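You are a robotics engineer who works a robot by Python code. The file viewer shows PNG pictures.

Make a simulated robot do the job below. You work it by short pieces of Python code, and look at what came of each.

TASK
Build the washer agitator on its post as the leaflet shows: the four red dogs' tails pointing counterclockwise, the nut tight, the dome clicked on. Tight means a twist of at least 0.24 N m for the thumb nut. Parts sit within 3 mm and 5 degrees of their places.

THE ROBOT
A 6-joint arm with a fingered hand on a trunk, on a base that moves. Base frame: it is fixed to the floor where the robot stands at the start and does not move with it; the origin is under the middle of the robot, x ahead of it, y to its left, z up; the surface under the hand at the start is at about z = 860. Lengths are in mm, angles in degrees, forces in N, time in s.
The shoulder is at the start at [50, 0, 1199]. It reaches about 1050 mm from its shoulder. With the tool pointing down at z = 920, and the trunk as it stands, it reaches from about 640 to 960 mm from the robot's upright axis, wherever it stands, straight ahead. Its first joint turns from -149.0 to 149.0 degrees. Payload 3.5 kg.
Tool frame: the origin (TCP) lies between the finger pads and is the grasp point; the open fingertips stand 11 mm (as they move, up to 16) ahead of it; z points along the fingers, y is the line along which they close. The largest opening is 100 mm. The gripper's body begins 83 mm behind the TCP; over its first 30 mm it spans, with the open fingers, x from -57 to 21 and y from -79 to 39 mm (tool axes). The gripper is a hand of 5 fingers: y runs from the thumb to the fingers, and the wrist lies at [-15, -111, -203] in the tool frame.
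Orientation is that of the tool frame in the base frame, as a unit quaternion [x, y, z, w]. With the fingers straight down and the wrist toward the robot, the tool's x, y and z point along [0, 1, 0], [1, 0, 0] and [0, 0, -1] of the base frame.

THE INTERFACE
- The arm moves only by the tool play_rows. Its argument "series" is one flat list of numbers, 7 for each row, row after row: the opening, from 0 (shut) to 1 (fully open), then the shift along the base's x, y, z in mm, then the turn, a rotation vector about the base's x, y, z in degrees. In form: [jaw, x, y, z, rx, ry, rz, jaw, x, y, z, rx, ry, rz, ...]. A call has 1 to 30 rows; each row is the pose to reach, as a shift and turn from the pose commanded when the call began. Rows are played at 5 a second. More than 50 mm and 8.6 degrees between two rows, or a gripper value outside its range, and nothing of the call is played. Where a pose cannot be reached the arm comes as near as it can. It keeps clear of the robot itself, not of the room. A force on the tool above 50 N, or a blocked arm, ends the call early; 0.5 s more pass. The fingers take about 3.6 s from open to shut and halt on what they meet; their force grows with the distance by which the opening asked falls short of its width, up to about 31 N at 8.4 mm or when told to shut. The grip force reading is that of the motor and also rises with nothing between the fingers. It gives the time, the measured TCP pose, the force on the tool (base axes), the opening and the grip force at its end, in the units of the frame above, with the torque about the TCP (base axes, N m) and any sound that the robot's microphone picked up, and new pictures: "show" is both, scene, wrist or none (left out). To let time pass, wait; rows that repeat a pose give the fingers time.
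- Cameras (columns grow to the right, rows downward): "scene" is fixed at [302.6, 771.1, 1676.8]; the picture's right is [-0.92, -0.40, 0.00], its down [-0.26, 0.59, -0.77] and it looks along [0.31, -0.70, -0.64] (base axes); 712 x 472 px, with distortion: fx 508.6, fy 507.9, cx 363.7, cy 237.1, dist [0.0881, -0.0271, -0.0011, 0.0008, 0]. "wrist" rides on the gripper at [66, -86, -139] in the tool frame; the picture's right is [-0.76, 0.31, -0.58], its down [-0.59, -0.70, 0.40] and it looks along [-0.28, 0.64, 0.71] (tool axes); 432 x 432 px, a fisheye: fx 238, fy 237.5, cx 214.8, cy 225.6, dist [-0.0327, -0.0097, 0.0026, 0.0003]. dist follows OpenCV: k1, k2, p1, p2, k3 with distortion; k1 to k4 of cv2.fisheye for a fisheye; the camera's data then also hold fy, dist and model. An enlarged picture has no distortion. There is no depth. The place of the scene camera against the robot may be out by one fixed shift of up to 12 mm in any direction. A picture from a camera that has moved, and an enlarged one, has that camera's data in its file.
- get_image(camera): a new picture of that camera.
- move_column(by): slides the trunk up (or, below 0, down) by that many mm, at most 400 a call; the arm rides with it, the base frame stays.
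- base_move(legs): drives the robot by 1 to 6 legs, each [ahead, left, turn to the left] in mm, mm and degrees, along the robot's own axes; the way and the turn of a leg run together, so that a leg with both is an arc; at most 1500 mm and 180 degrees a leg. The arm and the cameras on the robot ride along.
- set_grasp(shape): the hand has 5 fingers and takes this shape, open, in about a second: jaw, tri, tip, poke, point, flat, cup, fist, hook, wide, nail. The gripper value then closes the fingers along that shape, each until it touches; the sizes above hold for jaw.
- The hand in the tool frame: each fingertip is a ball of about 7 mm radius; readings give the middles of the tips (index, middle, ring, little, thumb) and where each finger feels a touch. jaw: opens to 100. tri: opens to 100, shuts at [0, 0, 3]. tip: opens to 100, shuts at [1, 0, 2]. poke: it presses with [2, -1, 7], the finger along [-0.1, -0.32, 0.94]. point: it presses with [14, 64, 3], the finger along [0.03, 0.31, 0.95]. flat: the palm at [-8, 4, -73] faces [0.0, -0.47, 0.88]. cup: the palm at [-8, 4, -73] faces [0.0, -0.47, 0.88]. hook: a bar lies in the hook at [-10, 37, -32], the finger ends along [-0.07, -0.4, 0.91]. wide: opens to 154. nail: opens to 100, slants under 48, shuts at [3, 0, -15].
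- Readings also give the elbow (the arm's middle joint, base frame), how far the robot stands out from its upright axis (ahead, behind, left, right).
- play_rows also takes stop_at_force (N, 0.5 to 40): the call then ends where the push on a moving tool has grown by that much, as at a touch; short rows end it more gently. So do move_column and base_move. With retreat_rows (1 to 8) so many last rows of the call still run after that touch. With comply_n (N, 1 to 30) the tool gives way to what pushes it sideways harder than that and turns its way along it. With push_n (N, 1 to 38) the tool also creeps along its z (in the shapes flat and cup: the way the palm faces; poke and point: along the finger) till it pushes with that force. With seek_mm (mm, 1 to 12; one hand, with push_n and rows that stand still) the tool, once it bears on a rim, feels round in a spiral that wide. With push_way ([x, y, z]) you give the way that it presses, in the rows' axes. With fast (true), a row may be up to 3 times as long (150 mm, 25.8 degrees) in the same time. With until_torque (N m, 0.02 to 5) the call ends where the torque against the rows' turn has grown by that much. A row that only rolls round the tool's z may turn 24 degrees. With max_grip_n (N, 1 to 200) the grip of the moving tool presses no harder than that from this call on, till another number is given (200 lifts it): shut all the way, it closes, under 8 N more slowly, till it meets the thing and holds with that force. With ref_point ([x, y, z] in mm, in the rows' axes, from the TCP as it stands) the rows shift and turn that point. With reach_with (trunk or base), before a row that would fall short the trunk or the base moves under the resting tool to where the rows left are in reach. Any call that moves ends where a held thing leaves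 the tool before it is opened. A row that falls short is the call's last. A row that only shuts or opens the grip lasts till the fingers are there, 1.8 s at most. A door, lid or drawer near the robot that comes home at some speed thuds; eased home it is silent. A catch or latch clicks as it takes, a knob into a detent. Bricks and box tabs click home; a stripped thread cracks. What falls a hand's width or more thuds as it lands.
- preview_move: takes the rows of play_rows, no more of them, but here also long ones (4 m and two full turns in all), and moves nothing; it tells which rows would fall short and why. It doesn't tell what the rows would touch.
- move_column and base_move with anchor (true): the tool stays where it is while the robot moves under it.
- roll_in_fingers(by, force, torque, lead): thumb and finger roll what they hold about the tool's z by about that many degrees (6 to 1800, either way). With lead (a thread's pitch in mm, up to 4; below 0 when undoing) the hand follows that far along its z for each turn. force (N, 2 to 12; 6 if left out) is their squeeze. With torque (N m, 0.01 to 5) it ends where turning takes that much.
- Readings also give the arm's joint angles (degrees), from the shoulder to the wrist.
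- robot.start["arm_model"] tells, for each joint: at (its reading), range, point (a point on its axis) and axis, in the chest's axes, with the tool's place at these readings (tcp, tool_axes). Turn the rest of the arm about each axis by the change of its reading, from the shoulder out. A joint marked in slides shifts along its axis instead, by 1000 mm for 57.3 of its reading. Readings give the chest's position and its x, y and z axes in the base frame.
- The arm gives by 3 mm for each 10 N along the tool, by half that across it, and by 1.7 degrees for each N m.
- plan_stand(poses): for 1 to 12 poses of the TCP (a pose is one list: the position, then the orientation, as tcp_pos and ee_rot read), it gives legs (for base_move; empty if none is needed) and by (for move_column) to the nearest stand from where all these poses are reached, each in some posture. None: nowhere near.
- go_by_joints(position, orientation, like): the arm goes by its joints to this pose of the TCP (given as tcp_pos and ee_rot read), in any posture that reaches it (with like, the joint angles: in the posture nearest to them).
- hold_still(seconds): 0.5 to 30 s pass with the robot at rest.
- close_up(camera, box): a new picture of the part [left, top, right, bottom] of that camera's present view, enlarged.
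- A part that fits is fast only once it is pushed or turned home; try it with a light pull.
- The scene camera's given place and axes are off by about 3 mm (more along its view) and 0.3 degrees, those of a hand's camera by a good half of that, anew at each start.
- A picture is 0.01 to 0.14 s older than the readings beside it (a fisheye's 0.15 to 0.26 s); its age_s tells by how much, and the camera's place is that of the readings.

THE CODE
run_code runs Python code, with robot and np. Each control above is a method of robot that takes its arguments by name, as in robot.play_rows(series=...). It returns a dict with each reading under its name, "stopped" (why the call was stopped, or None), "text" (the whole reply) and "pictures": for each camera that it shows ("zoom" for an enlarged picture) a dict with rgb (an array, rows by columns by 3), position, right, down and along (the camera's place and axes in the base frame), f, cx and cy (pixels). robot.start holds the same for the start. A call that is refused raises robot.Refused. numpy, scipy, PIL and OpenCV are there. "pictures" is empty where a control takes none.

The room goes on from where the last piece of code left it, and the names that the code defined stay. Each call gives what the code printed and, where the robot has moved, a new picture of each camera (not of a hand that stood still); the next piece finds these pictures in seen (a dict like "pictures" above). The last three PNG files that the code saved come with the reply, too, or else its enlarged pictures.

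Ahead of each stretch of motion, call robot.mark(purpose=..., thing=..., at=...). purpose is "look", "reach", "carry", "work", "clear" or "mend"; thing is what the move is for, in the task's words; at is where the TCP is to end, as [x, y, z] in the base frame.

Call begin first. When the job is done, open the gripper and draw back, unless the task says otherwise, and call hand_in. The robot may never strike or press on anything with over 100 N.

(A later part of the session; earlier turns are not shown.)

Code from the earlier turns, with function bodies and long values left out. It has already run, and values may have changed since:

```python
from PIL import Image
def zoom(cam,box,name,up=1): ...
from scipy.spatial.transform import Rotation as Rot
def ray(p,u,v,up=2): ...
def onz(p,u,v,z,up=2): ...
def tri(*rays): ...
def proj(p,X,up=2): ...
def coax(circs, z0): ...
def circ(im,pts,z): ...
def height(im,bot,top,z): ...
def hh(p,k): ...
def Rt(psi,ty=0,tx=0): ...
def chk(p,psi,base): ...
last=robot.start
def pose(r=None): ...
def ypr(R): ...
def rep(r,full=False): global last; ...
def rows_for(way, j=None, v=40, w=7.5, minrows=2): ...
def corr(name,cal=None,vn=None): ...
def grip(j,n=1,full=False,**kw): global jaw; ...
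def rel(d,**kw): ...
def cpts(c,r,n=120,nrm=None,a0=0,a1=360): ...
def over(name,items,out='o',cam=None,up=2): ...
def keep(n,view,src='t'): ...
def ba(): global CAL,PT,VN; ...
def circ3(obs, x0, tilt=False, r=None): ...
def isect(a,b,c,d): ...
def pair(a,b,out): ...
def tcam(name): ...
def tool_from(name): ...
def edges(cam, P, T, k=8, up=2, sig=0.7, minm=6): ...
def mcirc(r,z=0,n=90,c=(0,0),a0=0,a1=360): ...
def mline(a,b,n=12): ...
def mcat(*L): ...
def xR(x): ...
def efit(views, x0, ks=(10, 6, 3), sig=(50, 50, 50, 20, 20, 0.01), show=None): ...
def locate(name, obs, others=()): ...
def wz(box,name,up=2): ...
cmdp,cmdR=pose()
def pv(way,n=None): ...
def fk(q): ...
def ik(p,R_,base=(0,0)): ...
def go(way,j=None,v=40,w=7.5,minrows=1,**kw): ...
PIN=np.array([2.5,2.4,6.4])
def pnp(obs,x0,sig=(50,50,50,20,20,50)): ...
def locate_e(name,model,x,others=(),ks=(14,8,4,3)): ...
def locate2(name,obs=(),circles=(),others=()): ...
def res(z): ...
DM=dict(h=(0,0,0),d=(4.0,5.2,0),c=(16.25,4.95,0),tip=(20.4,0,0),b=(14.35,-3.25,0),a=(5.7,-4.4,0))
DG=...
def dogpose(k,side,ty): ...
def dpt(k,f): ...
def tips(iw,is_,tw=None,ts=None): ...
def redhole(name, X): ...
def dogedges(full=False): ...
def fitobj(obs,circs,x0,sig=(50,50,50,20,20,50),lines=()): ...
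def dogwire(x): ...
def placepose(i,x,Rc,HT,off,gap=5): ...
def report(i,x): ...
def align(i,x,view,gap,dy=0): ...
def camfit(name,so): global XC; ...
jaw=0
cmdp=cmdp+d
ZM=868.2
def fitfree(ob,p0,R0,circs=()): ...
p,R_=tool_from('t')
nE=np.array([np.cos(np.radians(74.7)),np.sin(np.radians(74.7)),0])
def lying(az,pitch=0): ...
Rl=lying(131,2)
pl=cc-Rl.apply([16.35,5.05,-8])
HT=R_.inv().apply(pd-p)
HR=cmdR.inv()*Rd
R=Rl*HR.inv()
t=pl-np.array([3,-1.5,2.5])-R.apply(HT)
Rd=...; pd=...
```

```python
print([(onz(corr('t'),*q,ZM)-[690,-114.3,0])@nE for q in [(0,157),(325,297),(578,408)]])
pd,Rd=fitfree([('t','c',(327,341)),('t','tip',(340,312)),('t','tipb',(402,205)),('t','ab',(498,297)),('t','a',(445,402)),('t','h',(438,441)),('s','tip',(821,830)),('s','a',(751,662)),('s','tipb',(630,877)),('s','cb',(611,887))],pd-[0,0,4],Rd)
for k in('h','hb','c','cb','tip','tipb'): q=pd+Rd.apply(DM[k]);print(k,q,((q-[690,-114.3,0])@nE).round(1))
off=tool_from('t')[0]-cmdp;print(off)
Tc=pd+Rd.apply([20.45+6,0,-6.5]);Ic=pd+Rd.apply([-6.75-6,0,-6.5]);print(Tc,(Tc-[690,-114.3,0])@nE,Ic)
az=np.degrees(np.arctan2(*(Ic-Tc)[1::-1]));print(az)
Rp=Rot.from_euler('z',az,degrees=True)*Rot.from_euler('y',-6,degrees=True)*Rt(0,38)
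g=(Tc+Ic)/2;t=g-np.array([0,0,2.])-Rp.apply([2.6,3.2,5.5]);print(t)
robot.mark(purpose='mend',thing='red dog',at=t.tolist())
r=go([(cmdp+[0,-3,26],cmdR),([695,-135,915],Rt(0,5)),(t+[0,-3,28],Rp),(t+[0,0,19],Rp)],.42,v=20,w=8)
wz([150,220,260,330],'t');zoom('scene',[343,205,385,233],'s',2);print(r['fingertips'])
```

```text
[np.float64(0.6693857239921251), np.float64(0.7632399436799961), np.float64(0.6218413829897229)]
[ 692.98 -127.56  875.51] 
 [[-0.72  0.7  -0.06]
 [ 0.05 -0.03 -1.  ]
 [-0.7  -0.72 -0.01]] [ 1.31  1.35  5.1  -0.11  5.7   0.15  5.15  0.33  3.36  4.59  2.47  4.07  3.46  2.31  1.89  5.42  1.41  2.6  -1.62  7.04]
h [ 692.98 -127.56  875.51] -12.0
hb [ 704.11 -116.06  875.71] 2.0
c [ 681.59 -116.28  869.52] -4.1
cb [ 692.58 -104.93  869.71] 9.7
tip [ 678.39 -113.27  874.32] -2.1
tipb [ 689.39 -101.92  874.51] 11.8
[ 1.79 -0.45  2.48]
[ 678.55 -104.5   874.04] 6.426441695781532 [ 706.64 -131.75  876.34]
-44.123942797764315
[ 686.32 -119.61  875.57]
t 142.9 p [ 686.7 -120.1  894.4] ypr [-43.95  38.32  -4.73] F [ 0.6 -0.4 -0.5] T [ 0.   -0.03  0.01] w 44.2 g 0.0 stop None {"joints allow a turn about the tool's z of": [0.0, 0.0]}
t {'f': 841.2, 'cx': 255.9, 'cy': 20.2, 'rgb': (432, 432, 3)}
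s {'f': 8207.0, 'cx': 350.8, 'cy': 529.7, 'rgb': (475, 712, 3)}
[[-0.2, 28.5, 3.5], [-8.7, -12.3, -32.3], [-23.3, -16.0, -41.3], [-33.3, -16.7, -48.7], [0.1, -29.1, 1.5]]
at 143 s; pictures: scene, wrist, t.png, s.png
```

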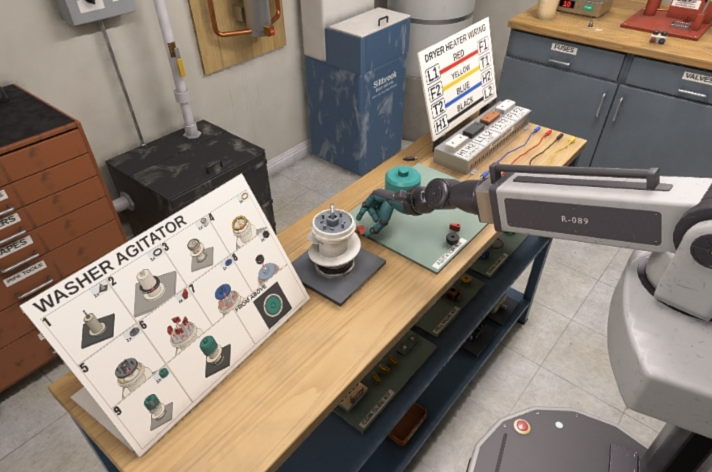

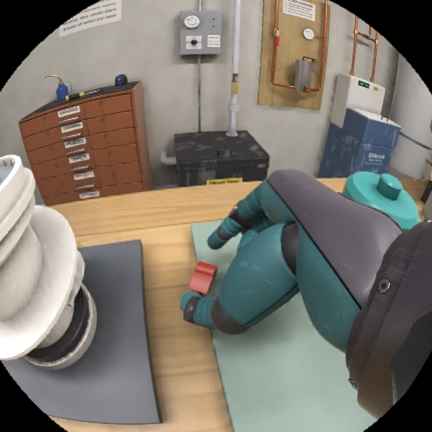

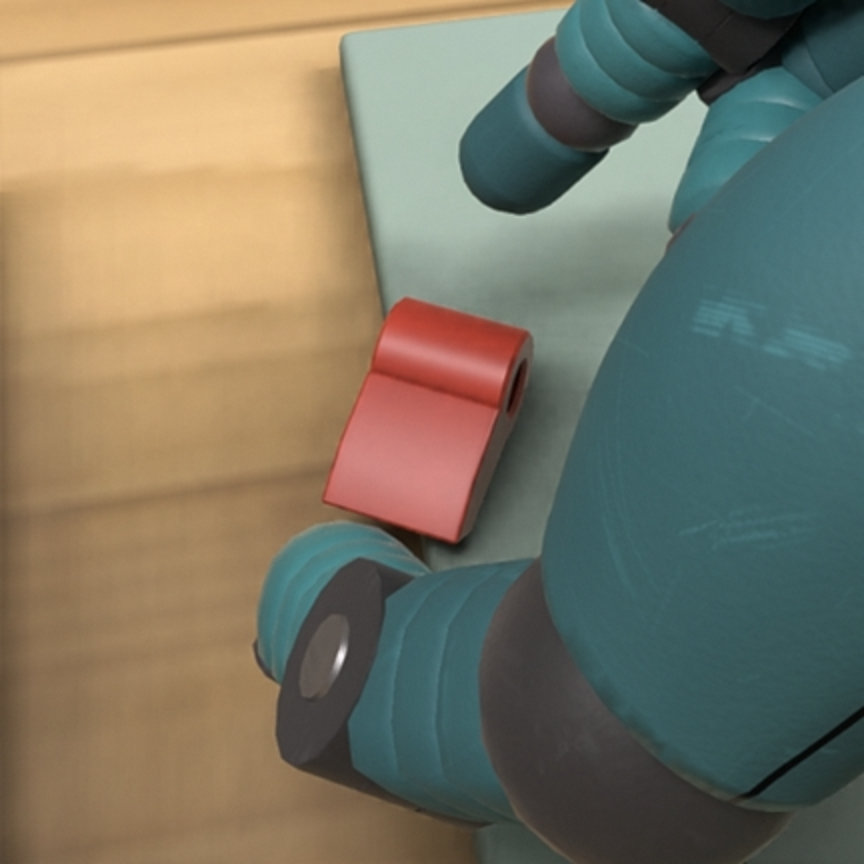

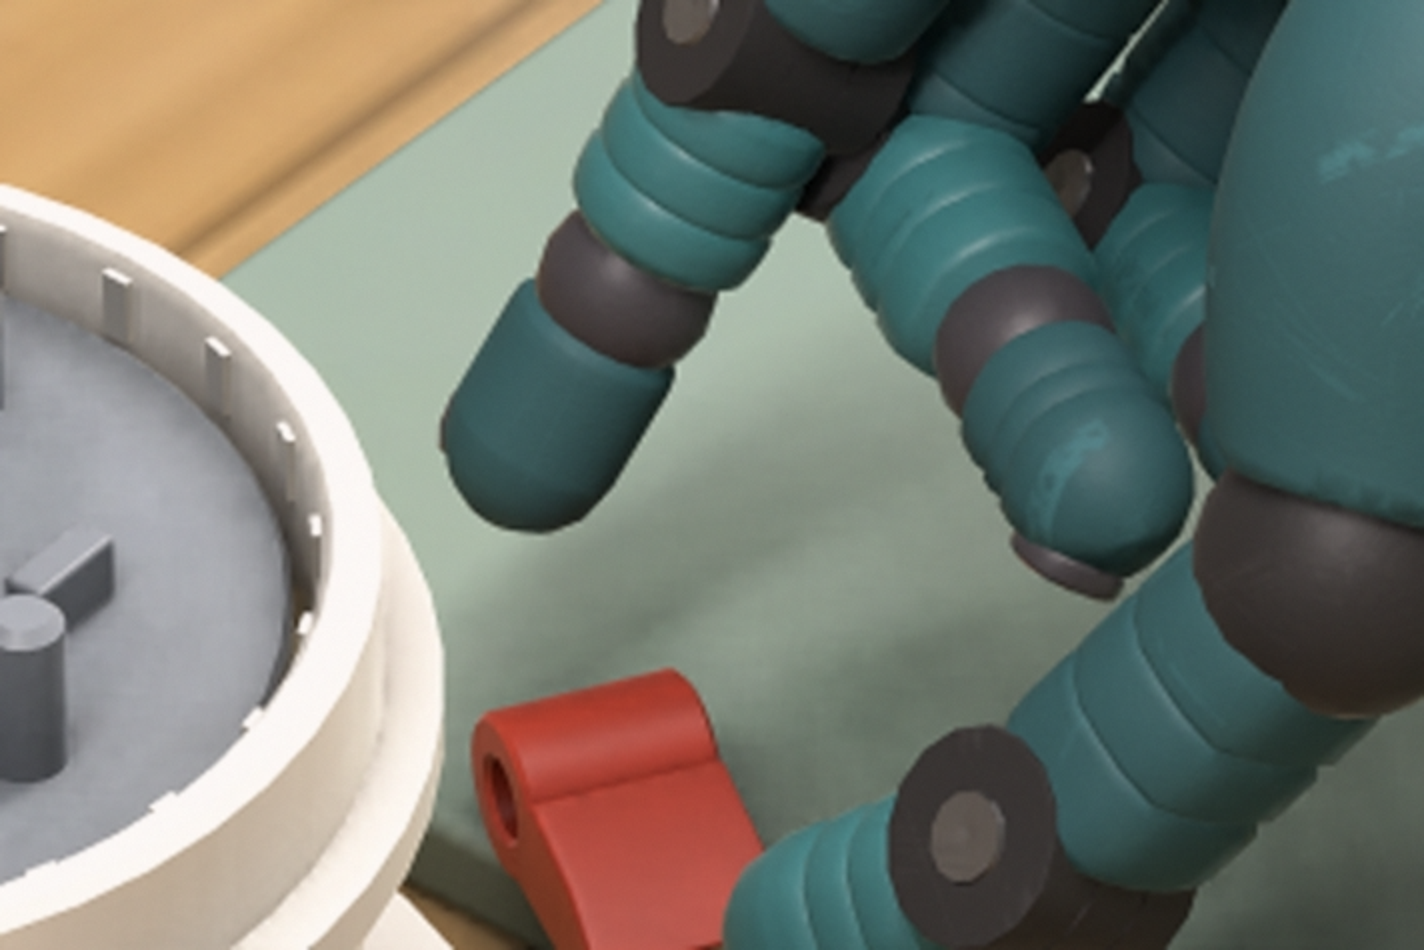

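```python
locate2('t',[('t',pd+Rd.apply(DM[k]),q) for k,q in dict(tip=(459,543),tipb=(322,500),a=(499,406),ab=(371,372),h=(518,388)).items()])
m=tips((519,154),(529,447),(338,600),(818,937));print(g,Ic,Tc)
p,R_=tool_from('t');print(R_.apply([0,1,0]),Rd.apply([-1,0,0]))
```

```text
view [-1.11  1.11  0.12  0.1   0.04 -0.  ] [-0.47 -0.69  0.36  0.89  1.76  1.33 -1.44 -2.   -0.29  0.57]
OFF [-2.18  1.56  0.04] [-44.09  38.52  -4.67]
I [ 710.5  -136.04  894.42] [ 0.03 -0.01  0.03] [ 2.11 31.25  6.08]
T [669.06 -96.57 889.52] [-0.06  0.01 -0.03] [  2.39 -26.18   4.94]
mid [ 689.78 -116.3   891.97] by PIN [ 690.24 -115.71  891.42]
[ 692.59 -118.13  875.19] [ 706.64 -131.75  876.34] [ 678.55 -104.5   874.04]
[ 0.71 -0.69  0.1 ] [ 0.72 -0.7   0.06]
at 143 s; pictures: none, as the robot has not moved
```

```python
r=rel([2.2,-1.6,-10],v=6)
r=rel([0,0,-7],v=1.5,stop_at_force=2);print(cmdp)
wz([150,220,260,330],'t0')
r=grip(.10,2,max_grip_n=6)
wz([150,220,260,330],'t');zoom('scene',[343,212,385,240],'s',2)
```

```text
t 144.0 p [ 690.8 -122.8  883.3] ypr [-43.83  38.44  -4.8 ] F [-0.9 -0.5 -0.2] T [-0.02  0.01  0.01] w 44.2 g 0.1 stop None {"joints allow a turn about the tool's z of": [0.0, 0.0]}
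t 145.7 p [ 690.2 -122.5  877.6] ypr [-43.71  38.32  -4.8 ] F [ 1.1  1.  -0.1] T [ 0.03  0.   -0.01] w 44.2 g 0.0 stop None {"joints allow a turn about the tool's z of": [0.0, 0.0]}
[ 688.52 -121.21  877.57]
t0 {'f': 841.2, 'cx': 255.9, 'cy': 20.2, 'rgb': (432, 432, 3)}
t 147.2 p [ 690.2 -122.5  877.7] ypr [-43.71  38.32  -4.8 ] F [-0.1  0.3  0.1] T [-0.02  0.    0.01] w 26.9 g 2.9 stop None {'mean force': [0.22, 0.36, 0.18], 'touch': [[0.9, 12.4, 2.3], None, None, None, [-1.2, -15.4, 2.5]], "joints allow a turn about the tool's z of": [0.0, 0.0]}
tips [[1.3, 17.9, 2.3], [-9.2, -15.0, -39.2], [-22.8, -18.4, -48.1], [-31.1, -16.5, -56.5], [0.1, -19.5, 3.1]]
t {'f': 841.2, 'cx': 255.9, 'cy': 20.2, 'rgb': (432, 432, 3)}
s {'f': 8207.0, 'cx': 350.8, 'cy': 416.2, 'rgb': (475, 712, 3)}
at 147 s; pictures: scene, wrist, t0.png, t.png, s.png
```

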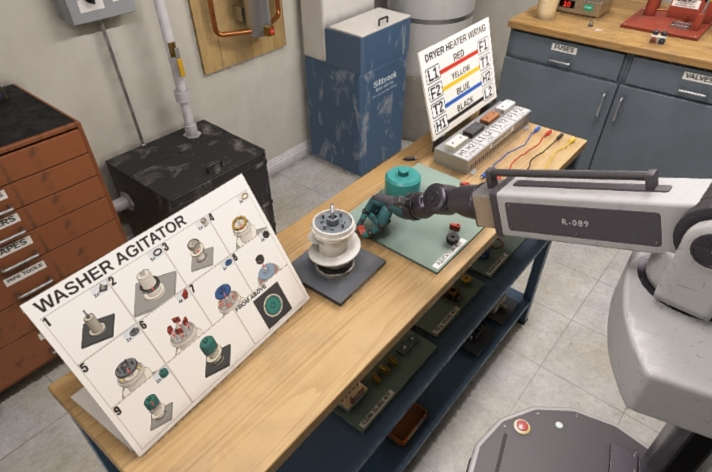

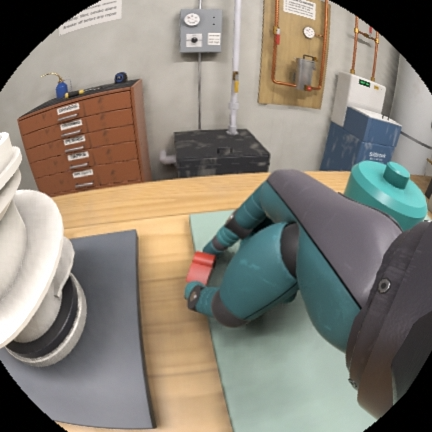

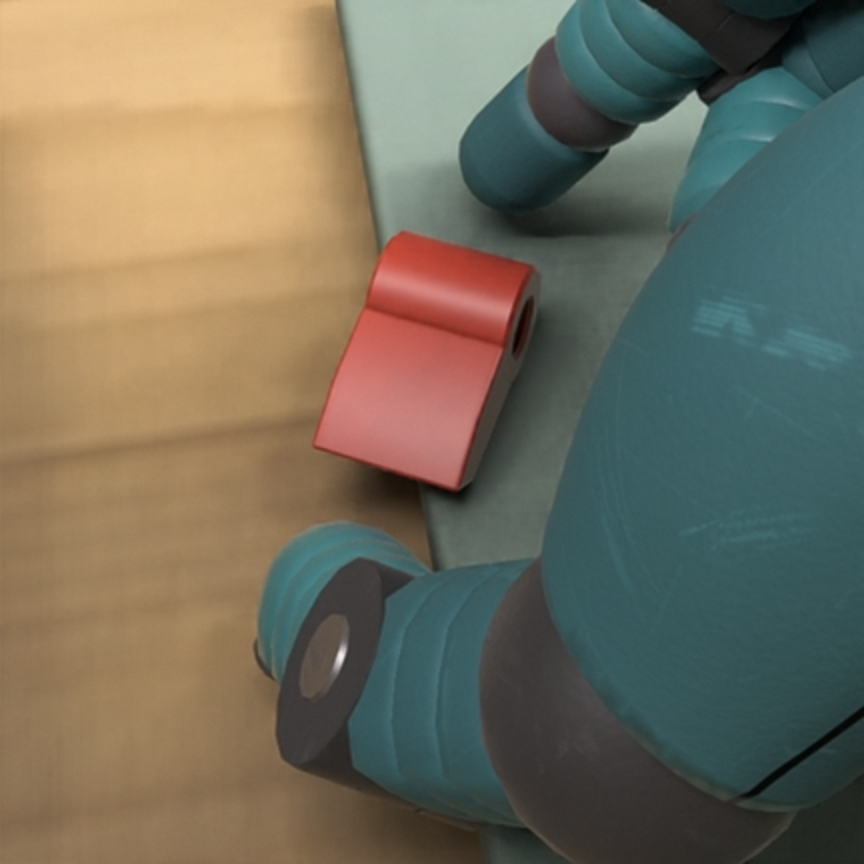

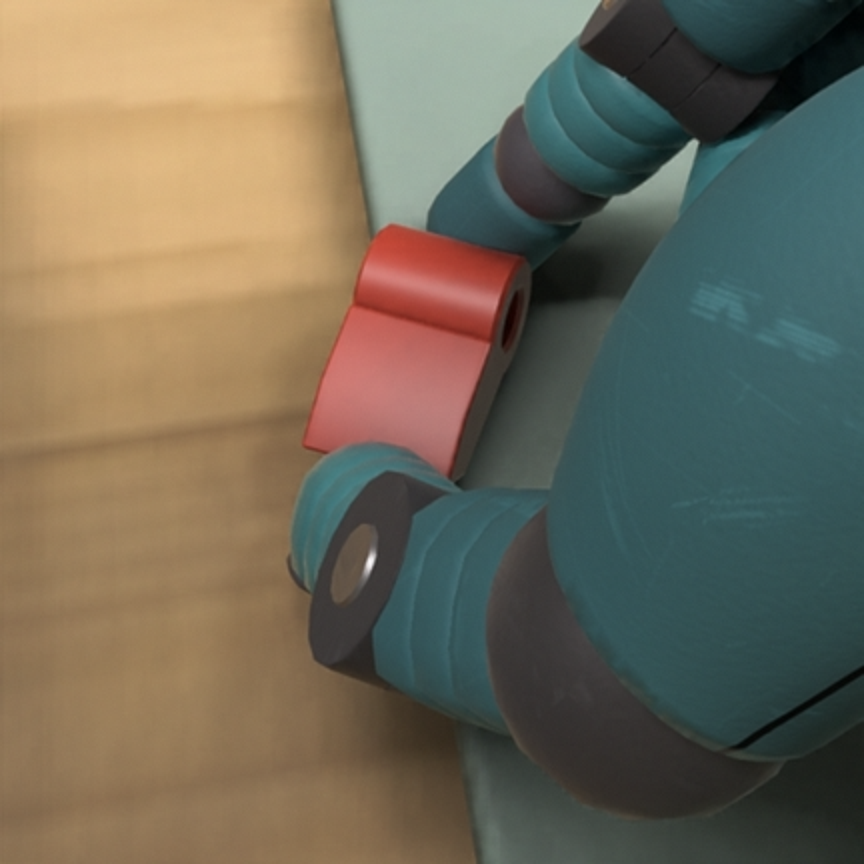

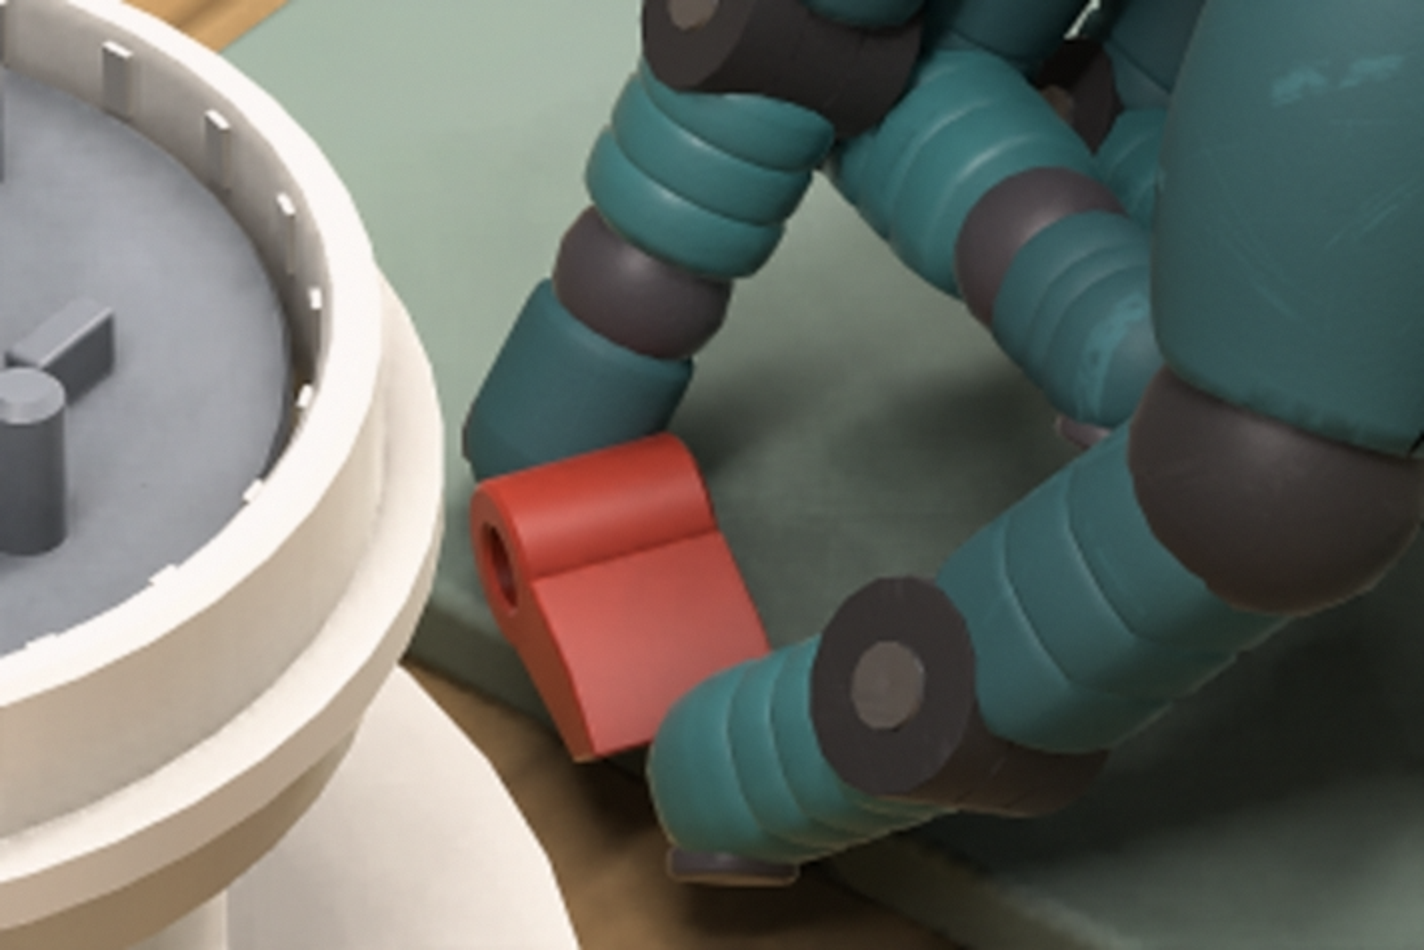

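```python
offN=np.array([-1.5,1.,0.3])
HT=cmdR.inv().apply(pd-cmdp-offN);HR=cmdR.inv()*Rd
Ru=Rot.from_euler('z',144,degrees=True);pu=np.array([590,-228,ZM+16.3])
R=Ru*HR.inv();t=pu-offN-R.apply(HT);print(t,ypr(R),R.as_matrix().T)
Rm=Rot.from_rotvec(.5*(R*cmdR.inv()).as_rotvec())*cmdR
robot.mark(purpose='mend',thing='red dog',at=t.tolist())
r=go((cmdp+[0,-8,12],cmdR),v=6)
if r['grasp_force']>2 and not r['stopped']:
    r=go([([660,-180,896],Rm),(t+[0,0,14],R),(t+[0,0,5],R)],v=20,w=7)
wz([150,220,260,330],'t');zoom('scene',[400,197,442,225],'s',2)
```

```text
[ 585.73 -221.23  883.04] [-33.35 -52.71   0.02] [[ 0.33  0.51 -0.8 ]
 [ 0.84 -0.55 -0.  ]
 [-0.44 -0.66 -0.61]]
t 148.5 p [ 689.5 -130.1  890.3] ypr [-43.71  38.32  -4.8 ] F [ 0.1 -0.2 -0.2] T [-0.02  0.02  0.01] w 21.7 g 3.1 stop None {'touch': [[1.1, 14.3, 2.5], None, None, None, [-0.3, -15.2, 3.8]], "joints allow a turn about the tool's z of": [0.0, 0.0]}
t 152.0 p [ 585.5 -221.6  888.8] ypr [-33.25 -52.63  -0.02] F [-0.2  0.7 -0.7] T [ 0.04 -0.03 -0.03] w 26.1 g 3.3 stop None {'touch': [[1.1, 13.7, 3.0], None, None, None, [-1.0, -13.9, 3.8]], "joints allow a turn about the tool's z of": [80.0, -90.0]}
t {'f': 841.2, 'cx': 255.9, 'cy': 20.2, 'rgb': (432, 432, 3)}
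s {'f': 8207.0, 'cx': -566.5, 'cy': 658.0, 'rgb': (475, 712, 3)}
at 152 s; pictures: scene, wrist, t.png, s.png
```

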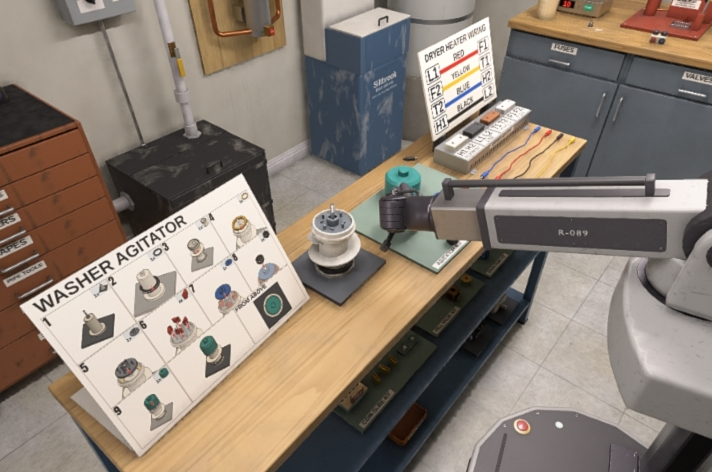

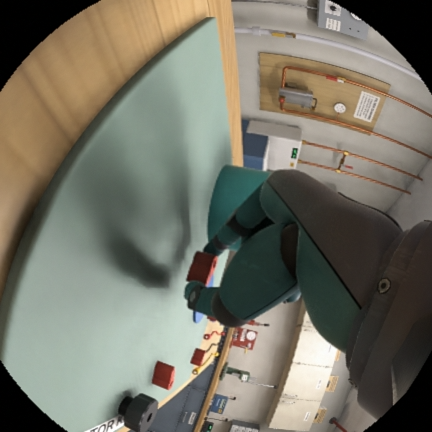

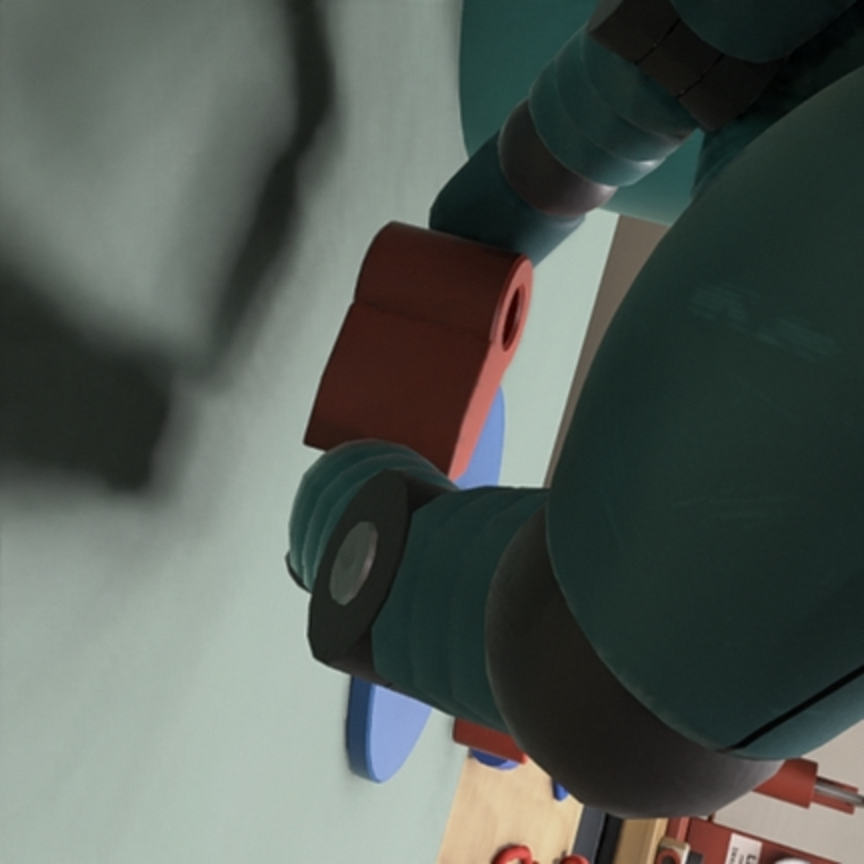

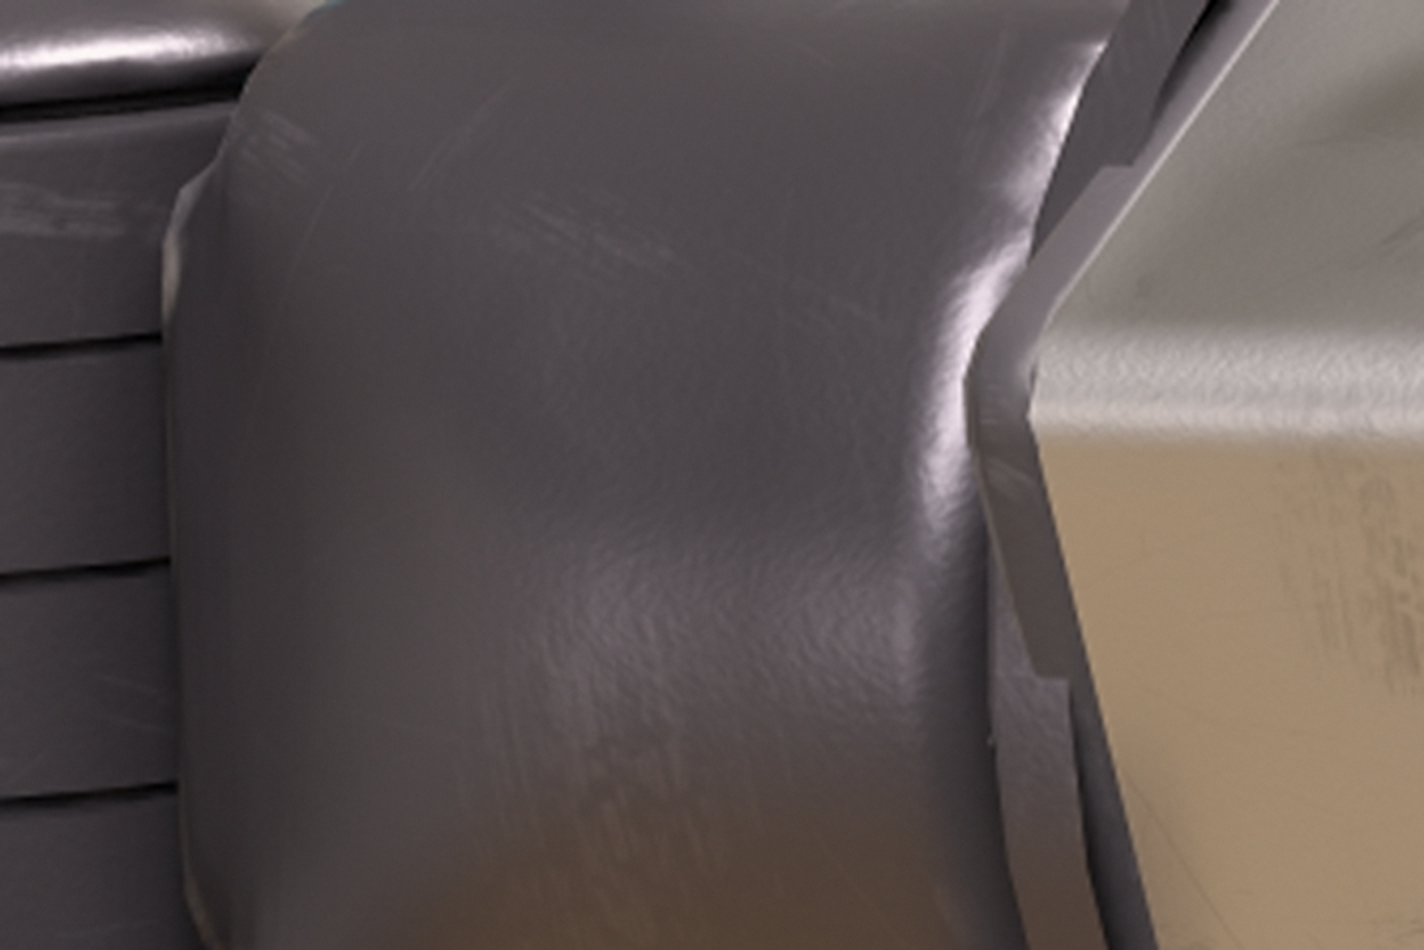

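```python
r=rel([0,0,-12],v=1.5,stop_at_force=2);print(cmdp)
wz([150,220,260,330],'t0')
if r['stopped']:
    r=grip(.42,1)
    wz([150,220,260,330],'t')
```

```text
t 154.3 p [ 587.6 -221.6  880. ] ypr [-33.41 -52.47  -0.04] F [1.  0.3 0.9] T [-0.02 -0.03  0.01] w 25.9 g 3.4 stop stopped in row 9: the force on the tool changed by as much as was asked; the commanded pose now lies on the row's line, as far along as the tool got {'touch': [[1.1, 13.3, 2.7], None, None, None, [-1.0, -14.3, 3.4]], "joints allow a turn about the tool's z of": [80.0, -90.0], 'stopped in row 9': "the force on the tool changed by as much as was asked; the commanded pose now lies on the row's line, as far along as the tool got"}
[ 585.73 -221.23  880.  ]
t0 {'f': 841.2, 'cx': 255.9, 'cy': 20.2, 'rgb': (432, 432, 3)}
t 156.0 p [ 587.6 -221.7  879.9] ypr [-33.41 -52.47  -0.04] F [-0.2 -0.1 -0.5] T [-0.01  0.01  0.  ] w 42.8 g 0.1 stop None {'mean force': [0.11, 0.09, 0.17], "joints allow a turn about the tool's z of": [80.0, -90.0]}
tips [[-0.2, 27.7, 3.6], [-9.7, -12.1, -32.4], [-24.8, -17.6, -41.1], [-33.1, -16.0, -49.5], [0.1, -29.0, 3.8]]
t {'f': 841.2, 'cx': 255.9, 'cy': 20.2, 'rgb': (432, 432, 3)}
at 156 s; pictures: scene, wrist, t0.png, t.png
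```

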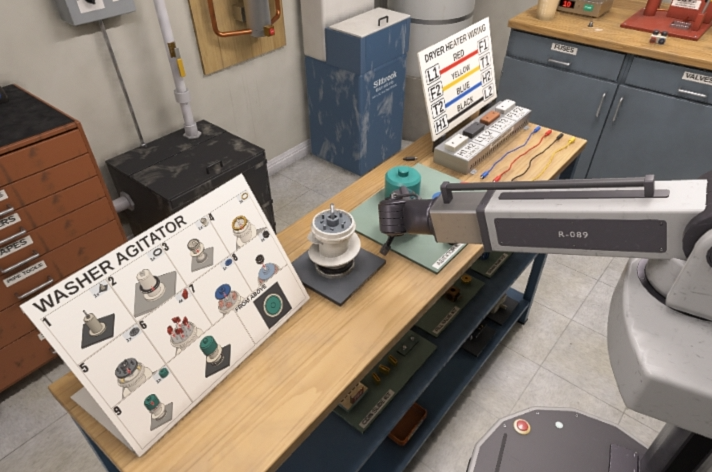

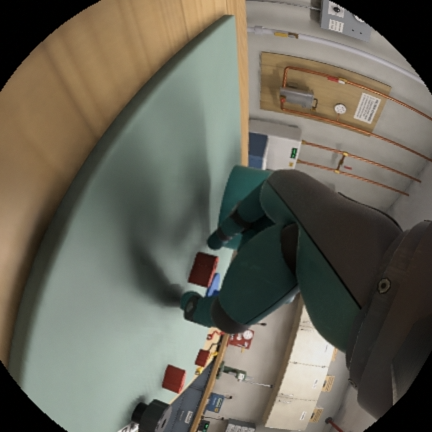

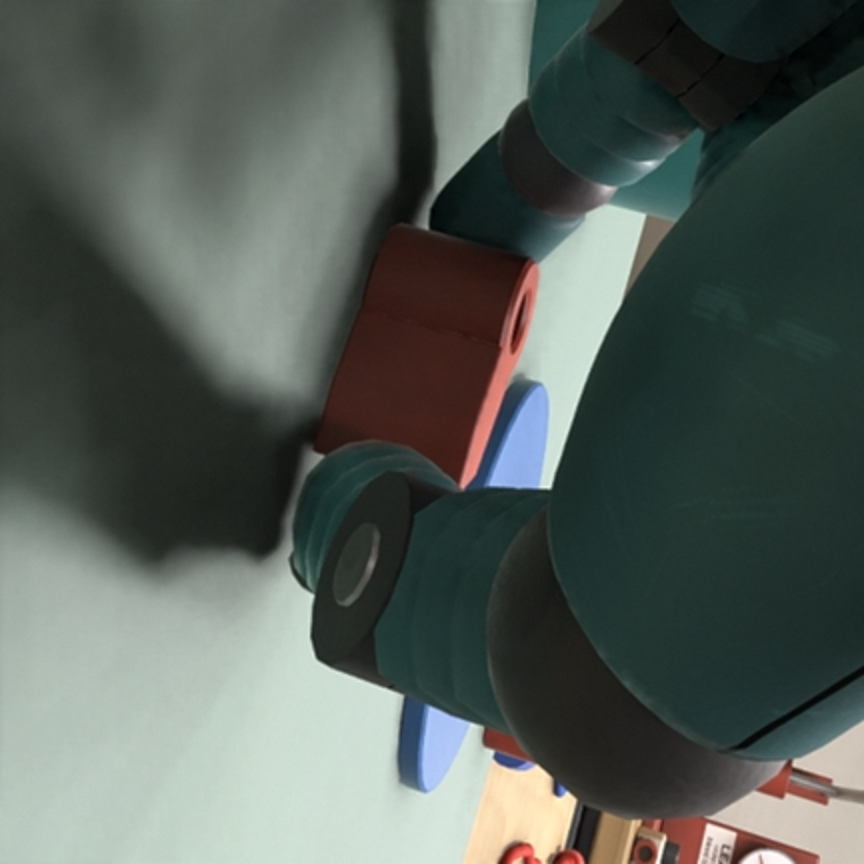

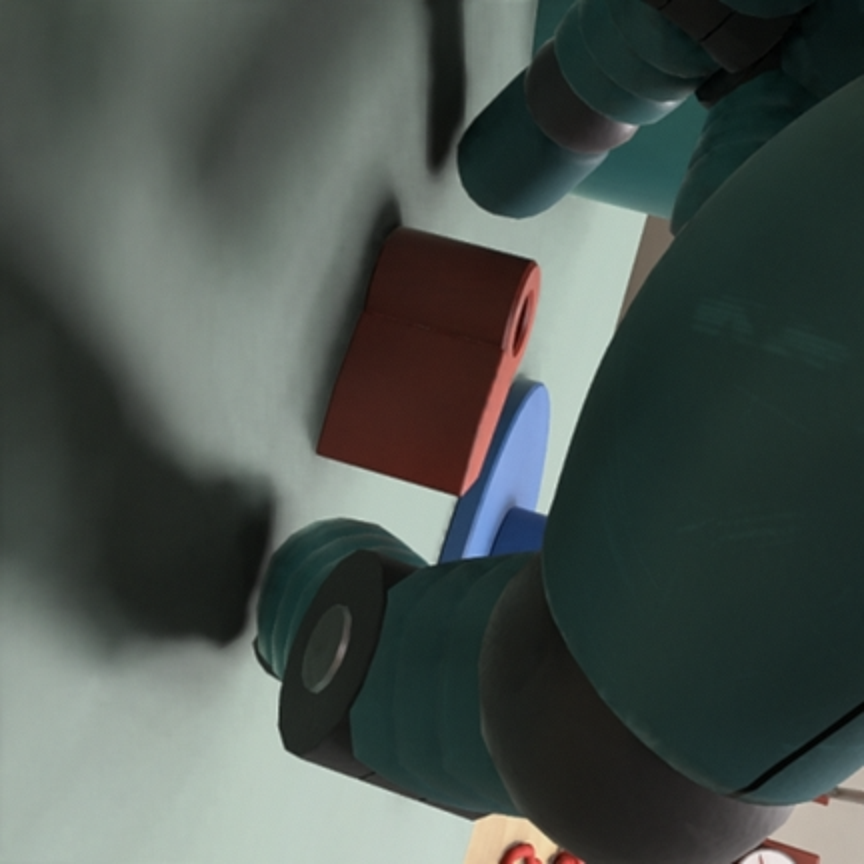

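```python
print(cmdp, ypr(cmdR), jaw)
print(DM); print(DG); print(PIN)
```

```text
[ 585.73 -221.23  880.  ] [-33.35 -52.71   0.02] 0.42
{'h': (0, 0, 0), 'd': (4.0, 5.2, -0.2), 'c': (16.35, 5.05, -0.1), 'tip': (20.45, 0, -0.1), 'b': (14.7, -3.2, -0.2), 'a': (5.7, -4.4, -0.2), 'tipb': (20.45, 0, -15.9), 'cb': (16.35, 5.05, -15.9), 'hb': (0, 0, -16), 'ab': (5.7, -4.4, -15.9)}
{'A': array([ 480.65, -223.  ,  884.  ,    5.8 ]), 'B': array([ 453.4, -323.4,  884. ,  120.5]), 'C': array([ 439.8, -373.5,  884. ,  -29.2]), 'D': array([ 507.6, -411. ,  884. ,    5. ])}
[2.5 2.4 6.4]
at 156 s; pictures: none, as the robot has not moved
```

```python
DG['B']=np.r_[590,-228,884,144.]
sc=robot.get_image(camera='scene')['pictures']['scene']
print(proj({**sc},DG['B'][:3],1) if False else '')
Image.fromarray(sc['rgb']).resize((1424,944),Image.BICUBIC).save('full.png')
wz([140,200,270,330],'t')
zoom('scene',[395,175,465,222],'s',2)
```

```text
t {'f': 709.4, 'cx': 250.4, 'cy': 80.3, 'rgb': (432, 432, 3)}
s {'f': 5138.0, 'cx': -311.5, 'cy': 626.3, 'rgb': (475, 712, 3)}
at 156 s; pictures: full.png, t.png, s.png
```

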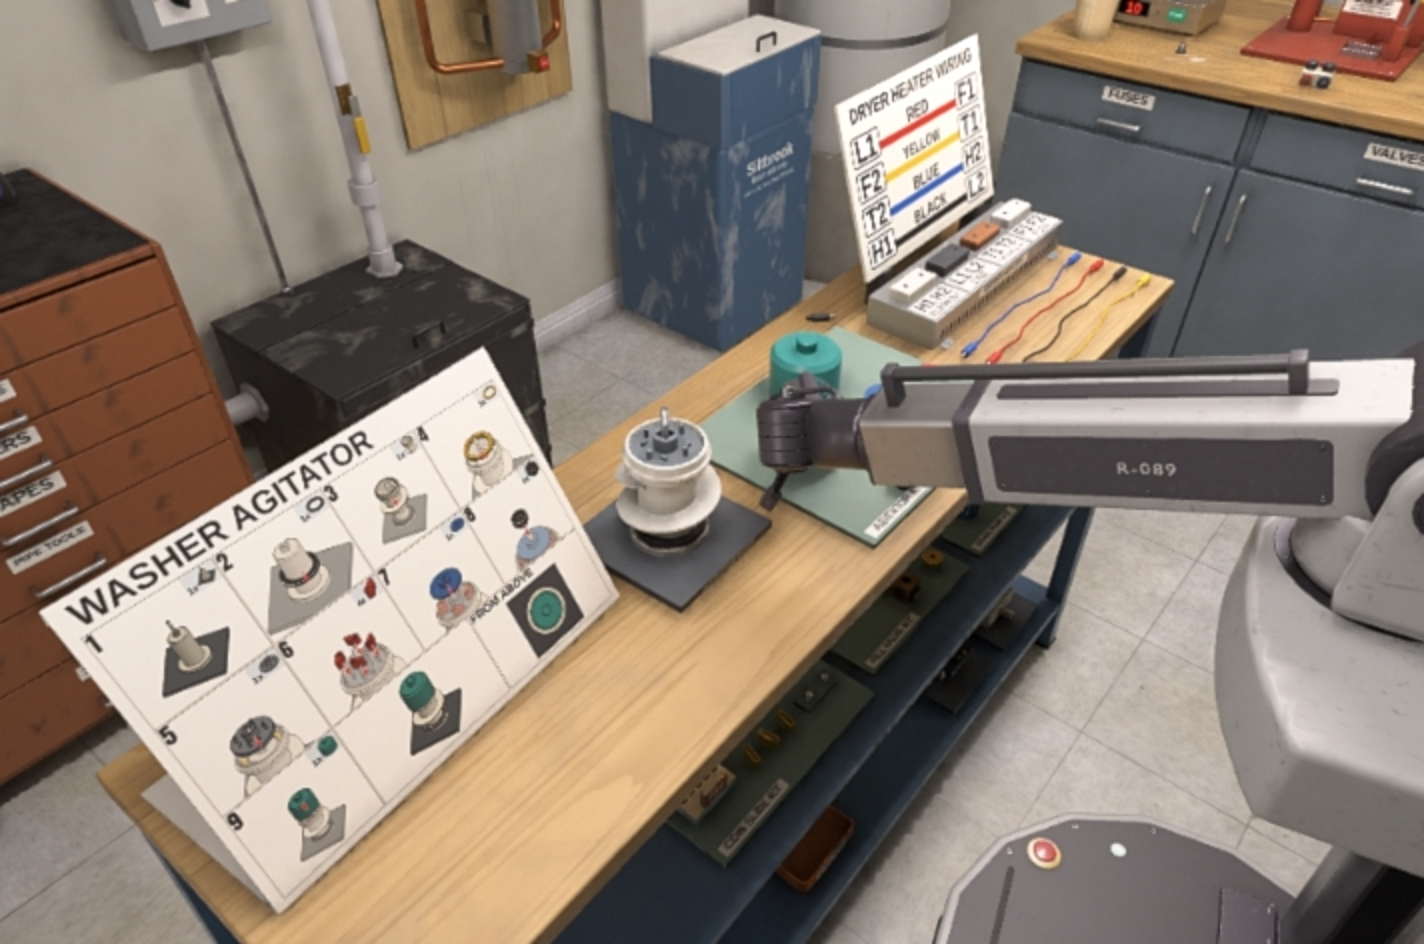

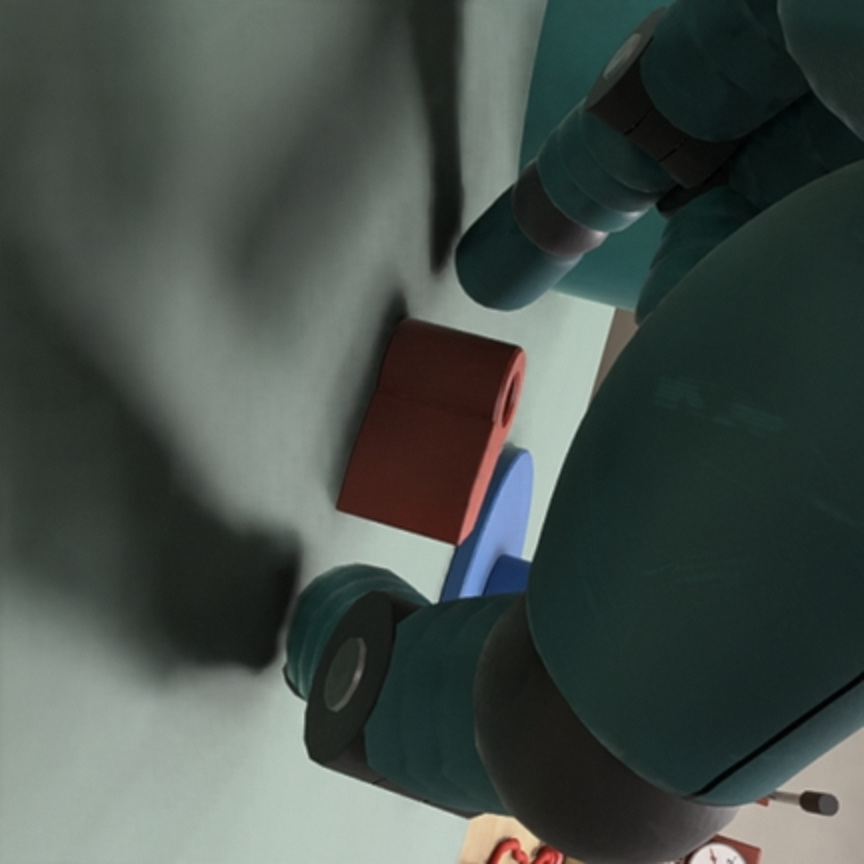

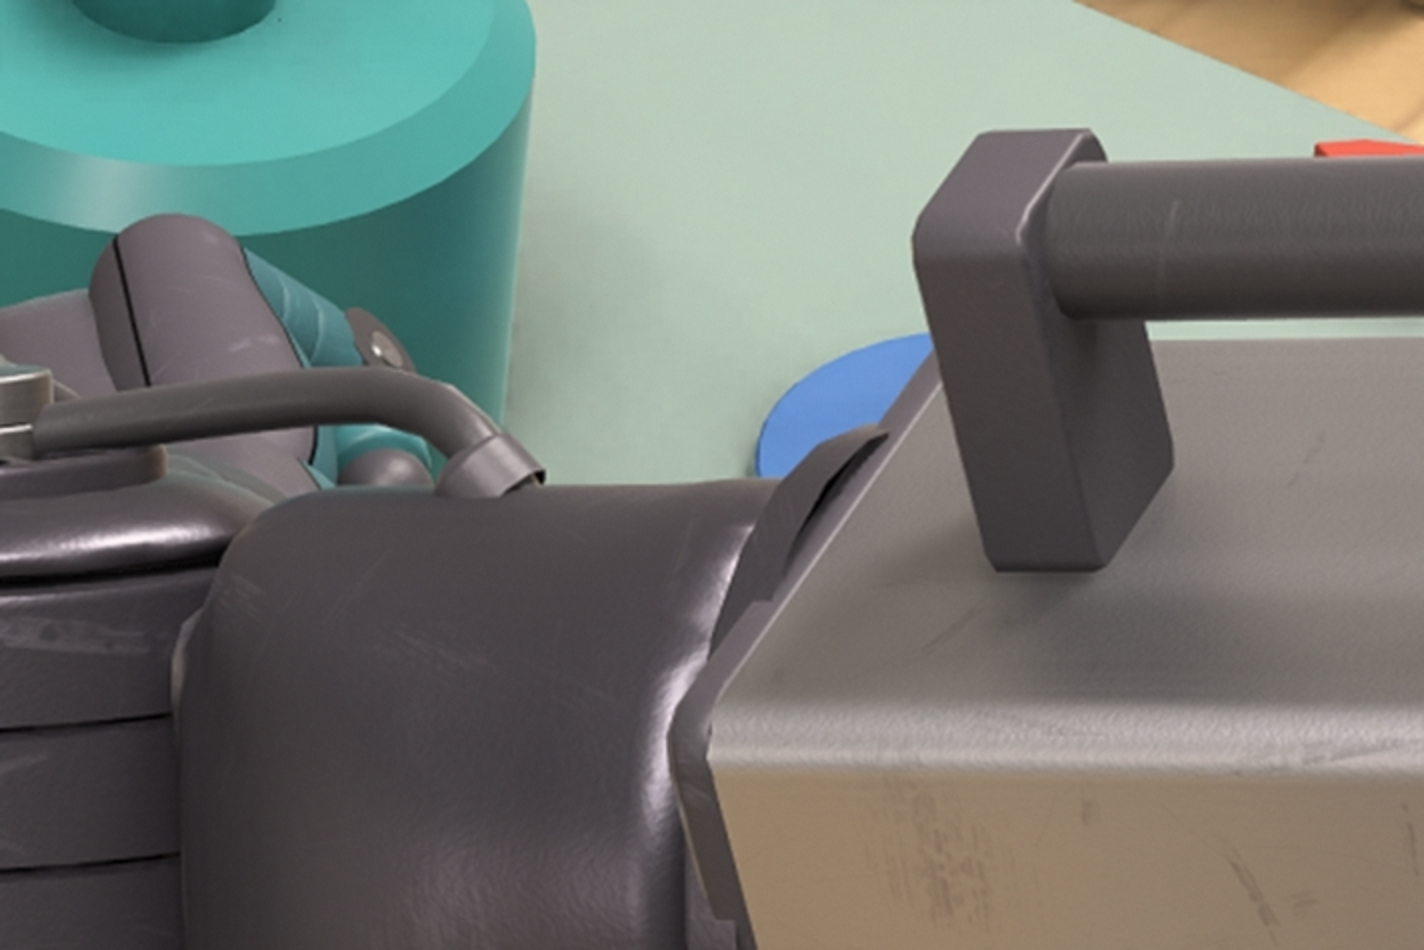

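```python
c=corr('t');print(c['position'])
for k,q,z in [('h',(511,393),884),('corner top',(458,545),884),('corner bot',(338,509),868.3),('crease top',(494,421),884),('crease bot',(376,392),868.3)]:
    print(k,onz(c,*q,z))
x=np.r_[DG['B'][:3],0,0,144]
over('t',dogwire(x),'o')
```

```text
[596.67 -48.67 915.08]
h [ 591.81 -235.96  884.  ]
corner top [ 572.52 -225.59  884.  ]
corner bot [ 572.74 -224.64  868.3 ]
crease top [ 588.06 -228.57  884.  ]
crease bot [ 587.71 -227.83  868.3 ]
at 156 s; pictures: o.png
```

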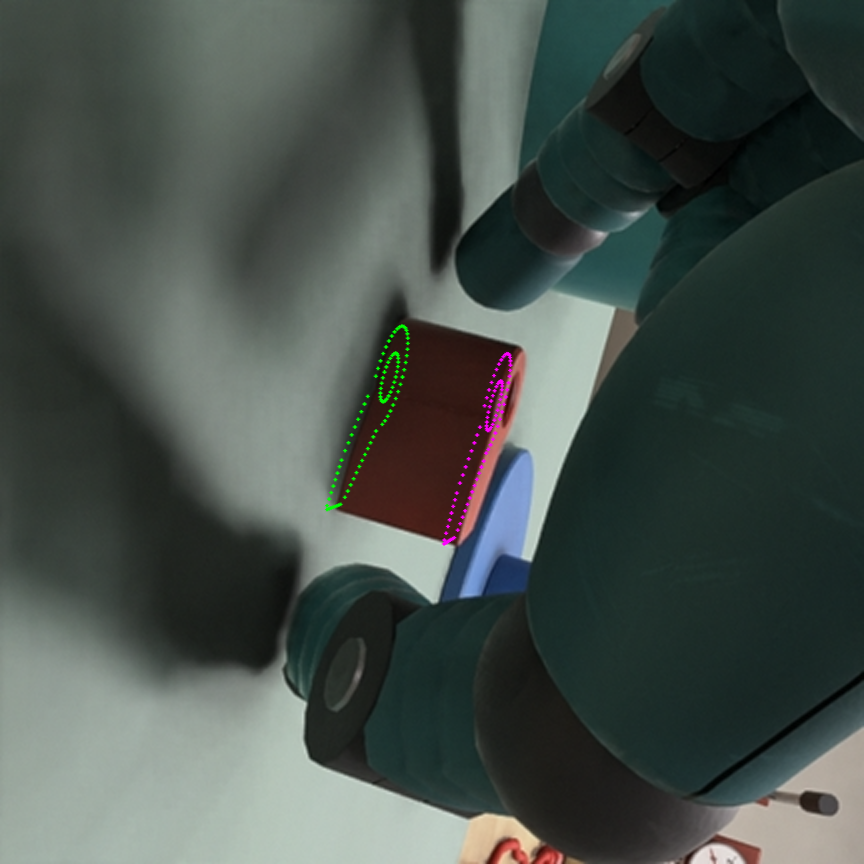

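```python
x=fitobj([('t',DM['h'],(511,393)),('t',DM['tip'],(458,545)),('t',DM['tipb'],(338,509)),('t',DM['a'],(494,421)),('t',DM['ab'],(376,392))],[],[591,-233,884,0,0,150],sig=(5,10,1,.2,.2,10))
DG['B']=np.r_[x[:2],884,x[5]]
p,R=pose();ft=last['fingertips'];print(ft)
FT=np.array(list(ft.values()) if isinstance(ft,dict) else ft,float).reshape(-1,3)
print(R.inv().apply(FT-p))
g,R1=dogpose('B',-1,-3);t=g-np.array([3,-1.3,2])-R1.apply(PIN);print(t,ypr(R1))
print('dome in tool',R1.inv().apply(np.r_[PT['dome'][:2],934]-t))
way=[(cmdp+[0,0,28],cmdR),((cmdp+t)/2+[0,0,40],Rt(15,-28)),(t+[0,0,20],R1)]
pv(way)
```

```text
fit [ 591.69 -231.62  884.64   -0.02   -0.03  157.23] sd [0.18 1.24 0.28 0.2  0.19 1.68] 
res [-1.07  1.64  1.6   0.03  1.25  0.66 -1.11  0.42 -0.93 -2.77]
[[-0.2, 27.7, 3.6], [-9.7, -12.1, -32.4], [-24.8, -17.6, -41.1], [-33.1, -16.0, -49.5], [0.1, -29.0, 3.8]]
[[ 623.99 -629.    624.98]
 [ 629.13 -615.06  677.41]
 [ 628.16 -624.65  692.94]
 [ 632.84 -632.46  700.62]
 [ 595.13 -597.53  662.28]]
[ 579.71 -229.74  884.32] [70.43 -3.    0.  ]
dome in tool [-103.66  -47.34  -44.31]
at 156 s; pictures: scene, wrist
```

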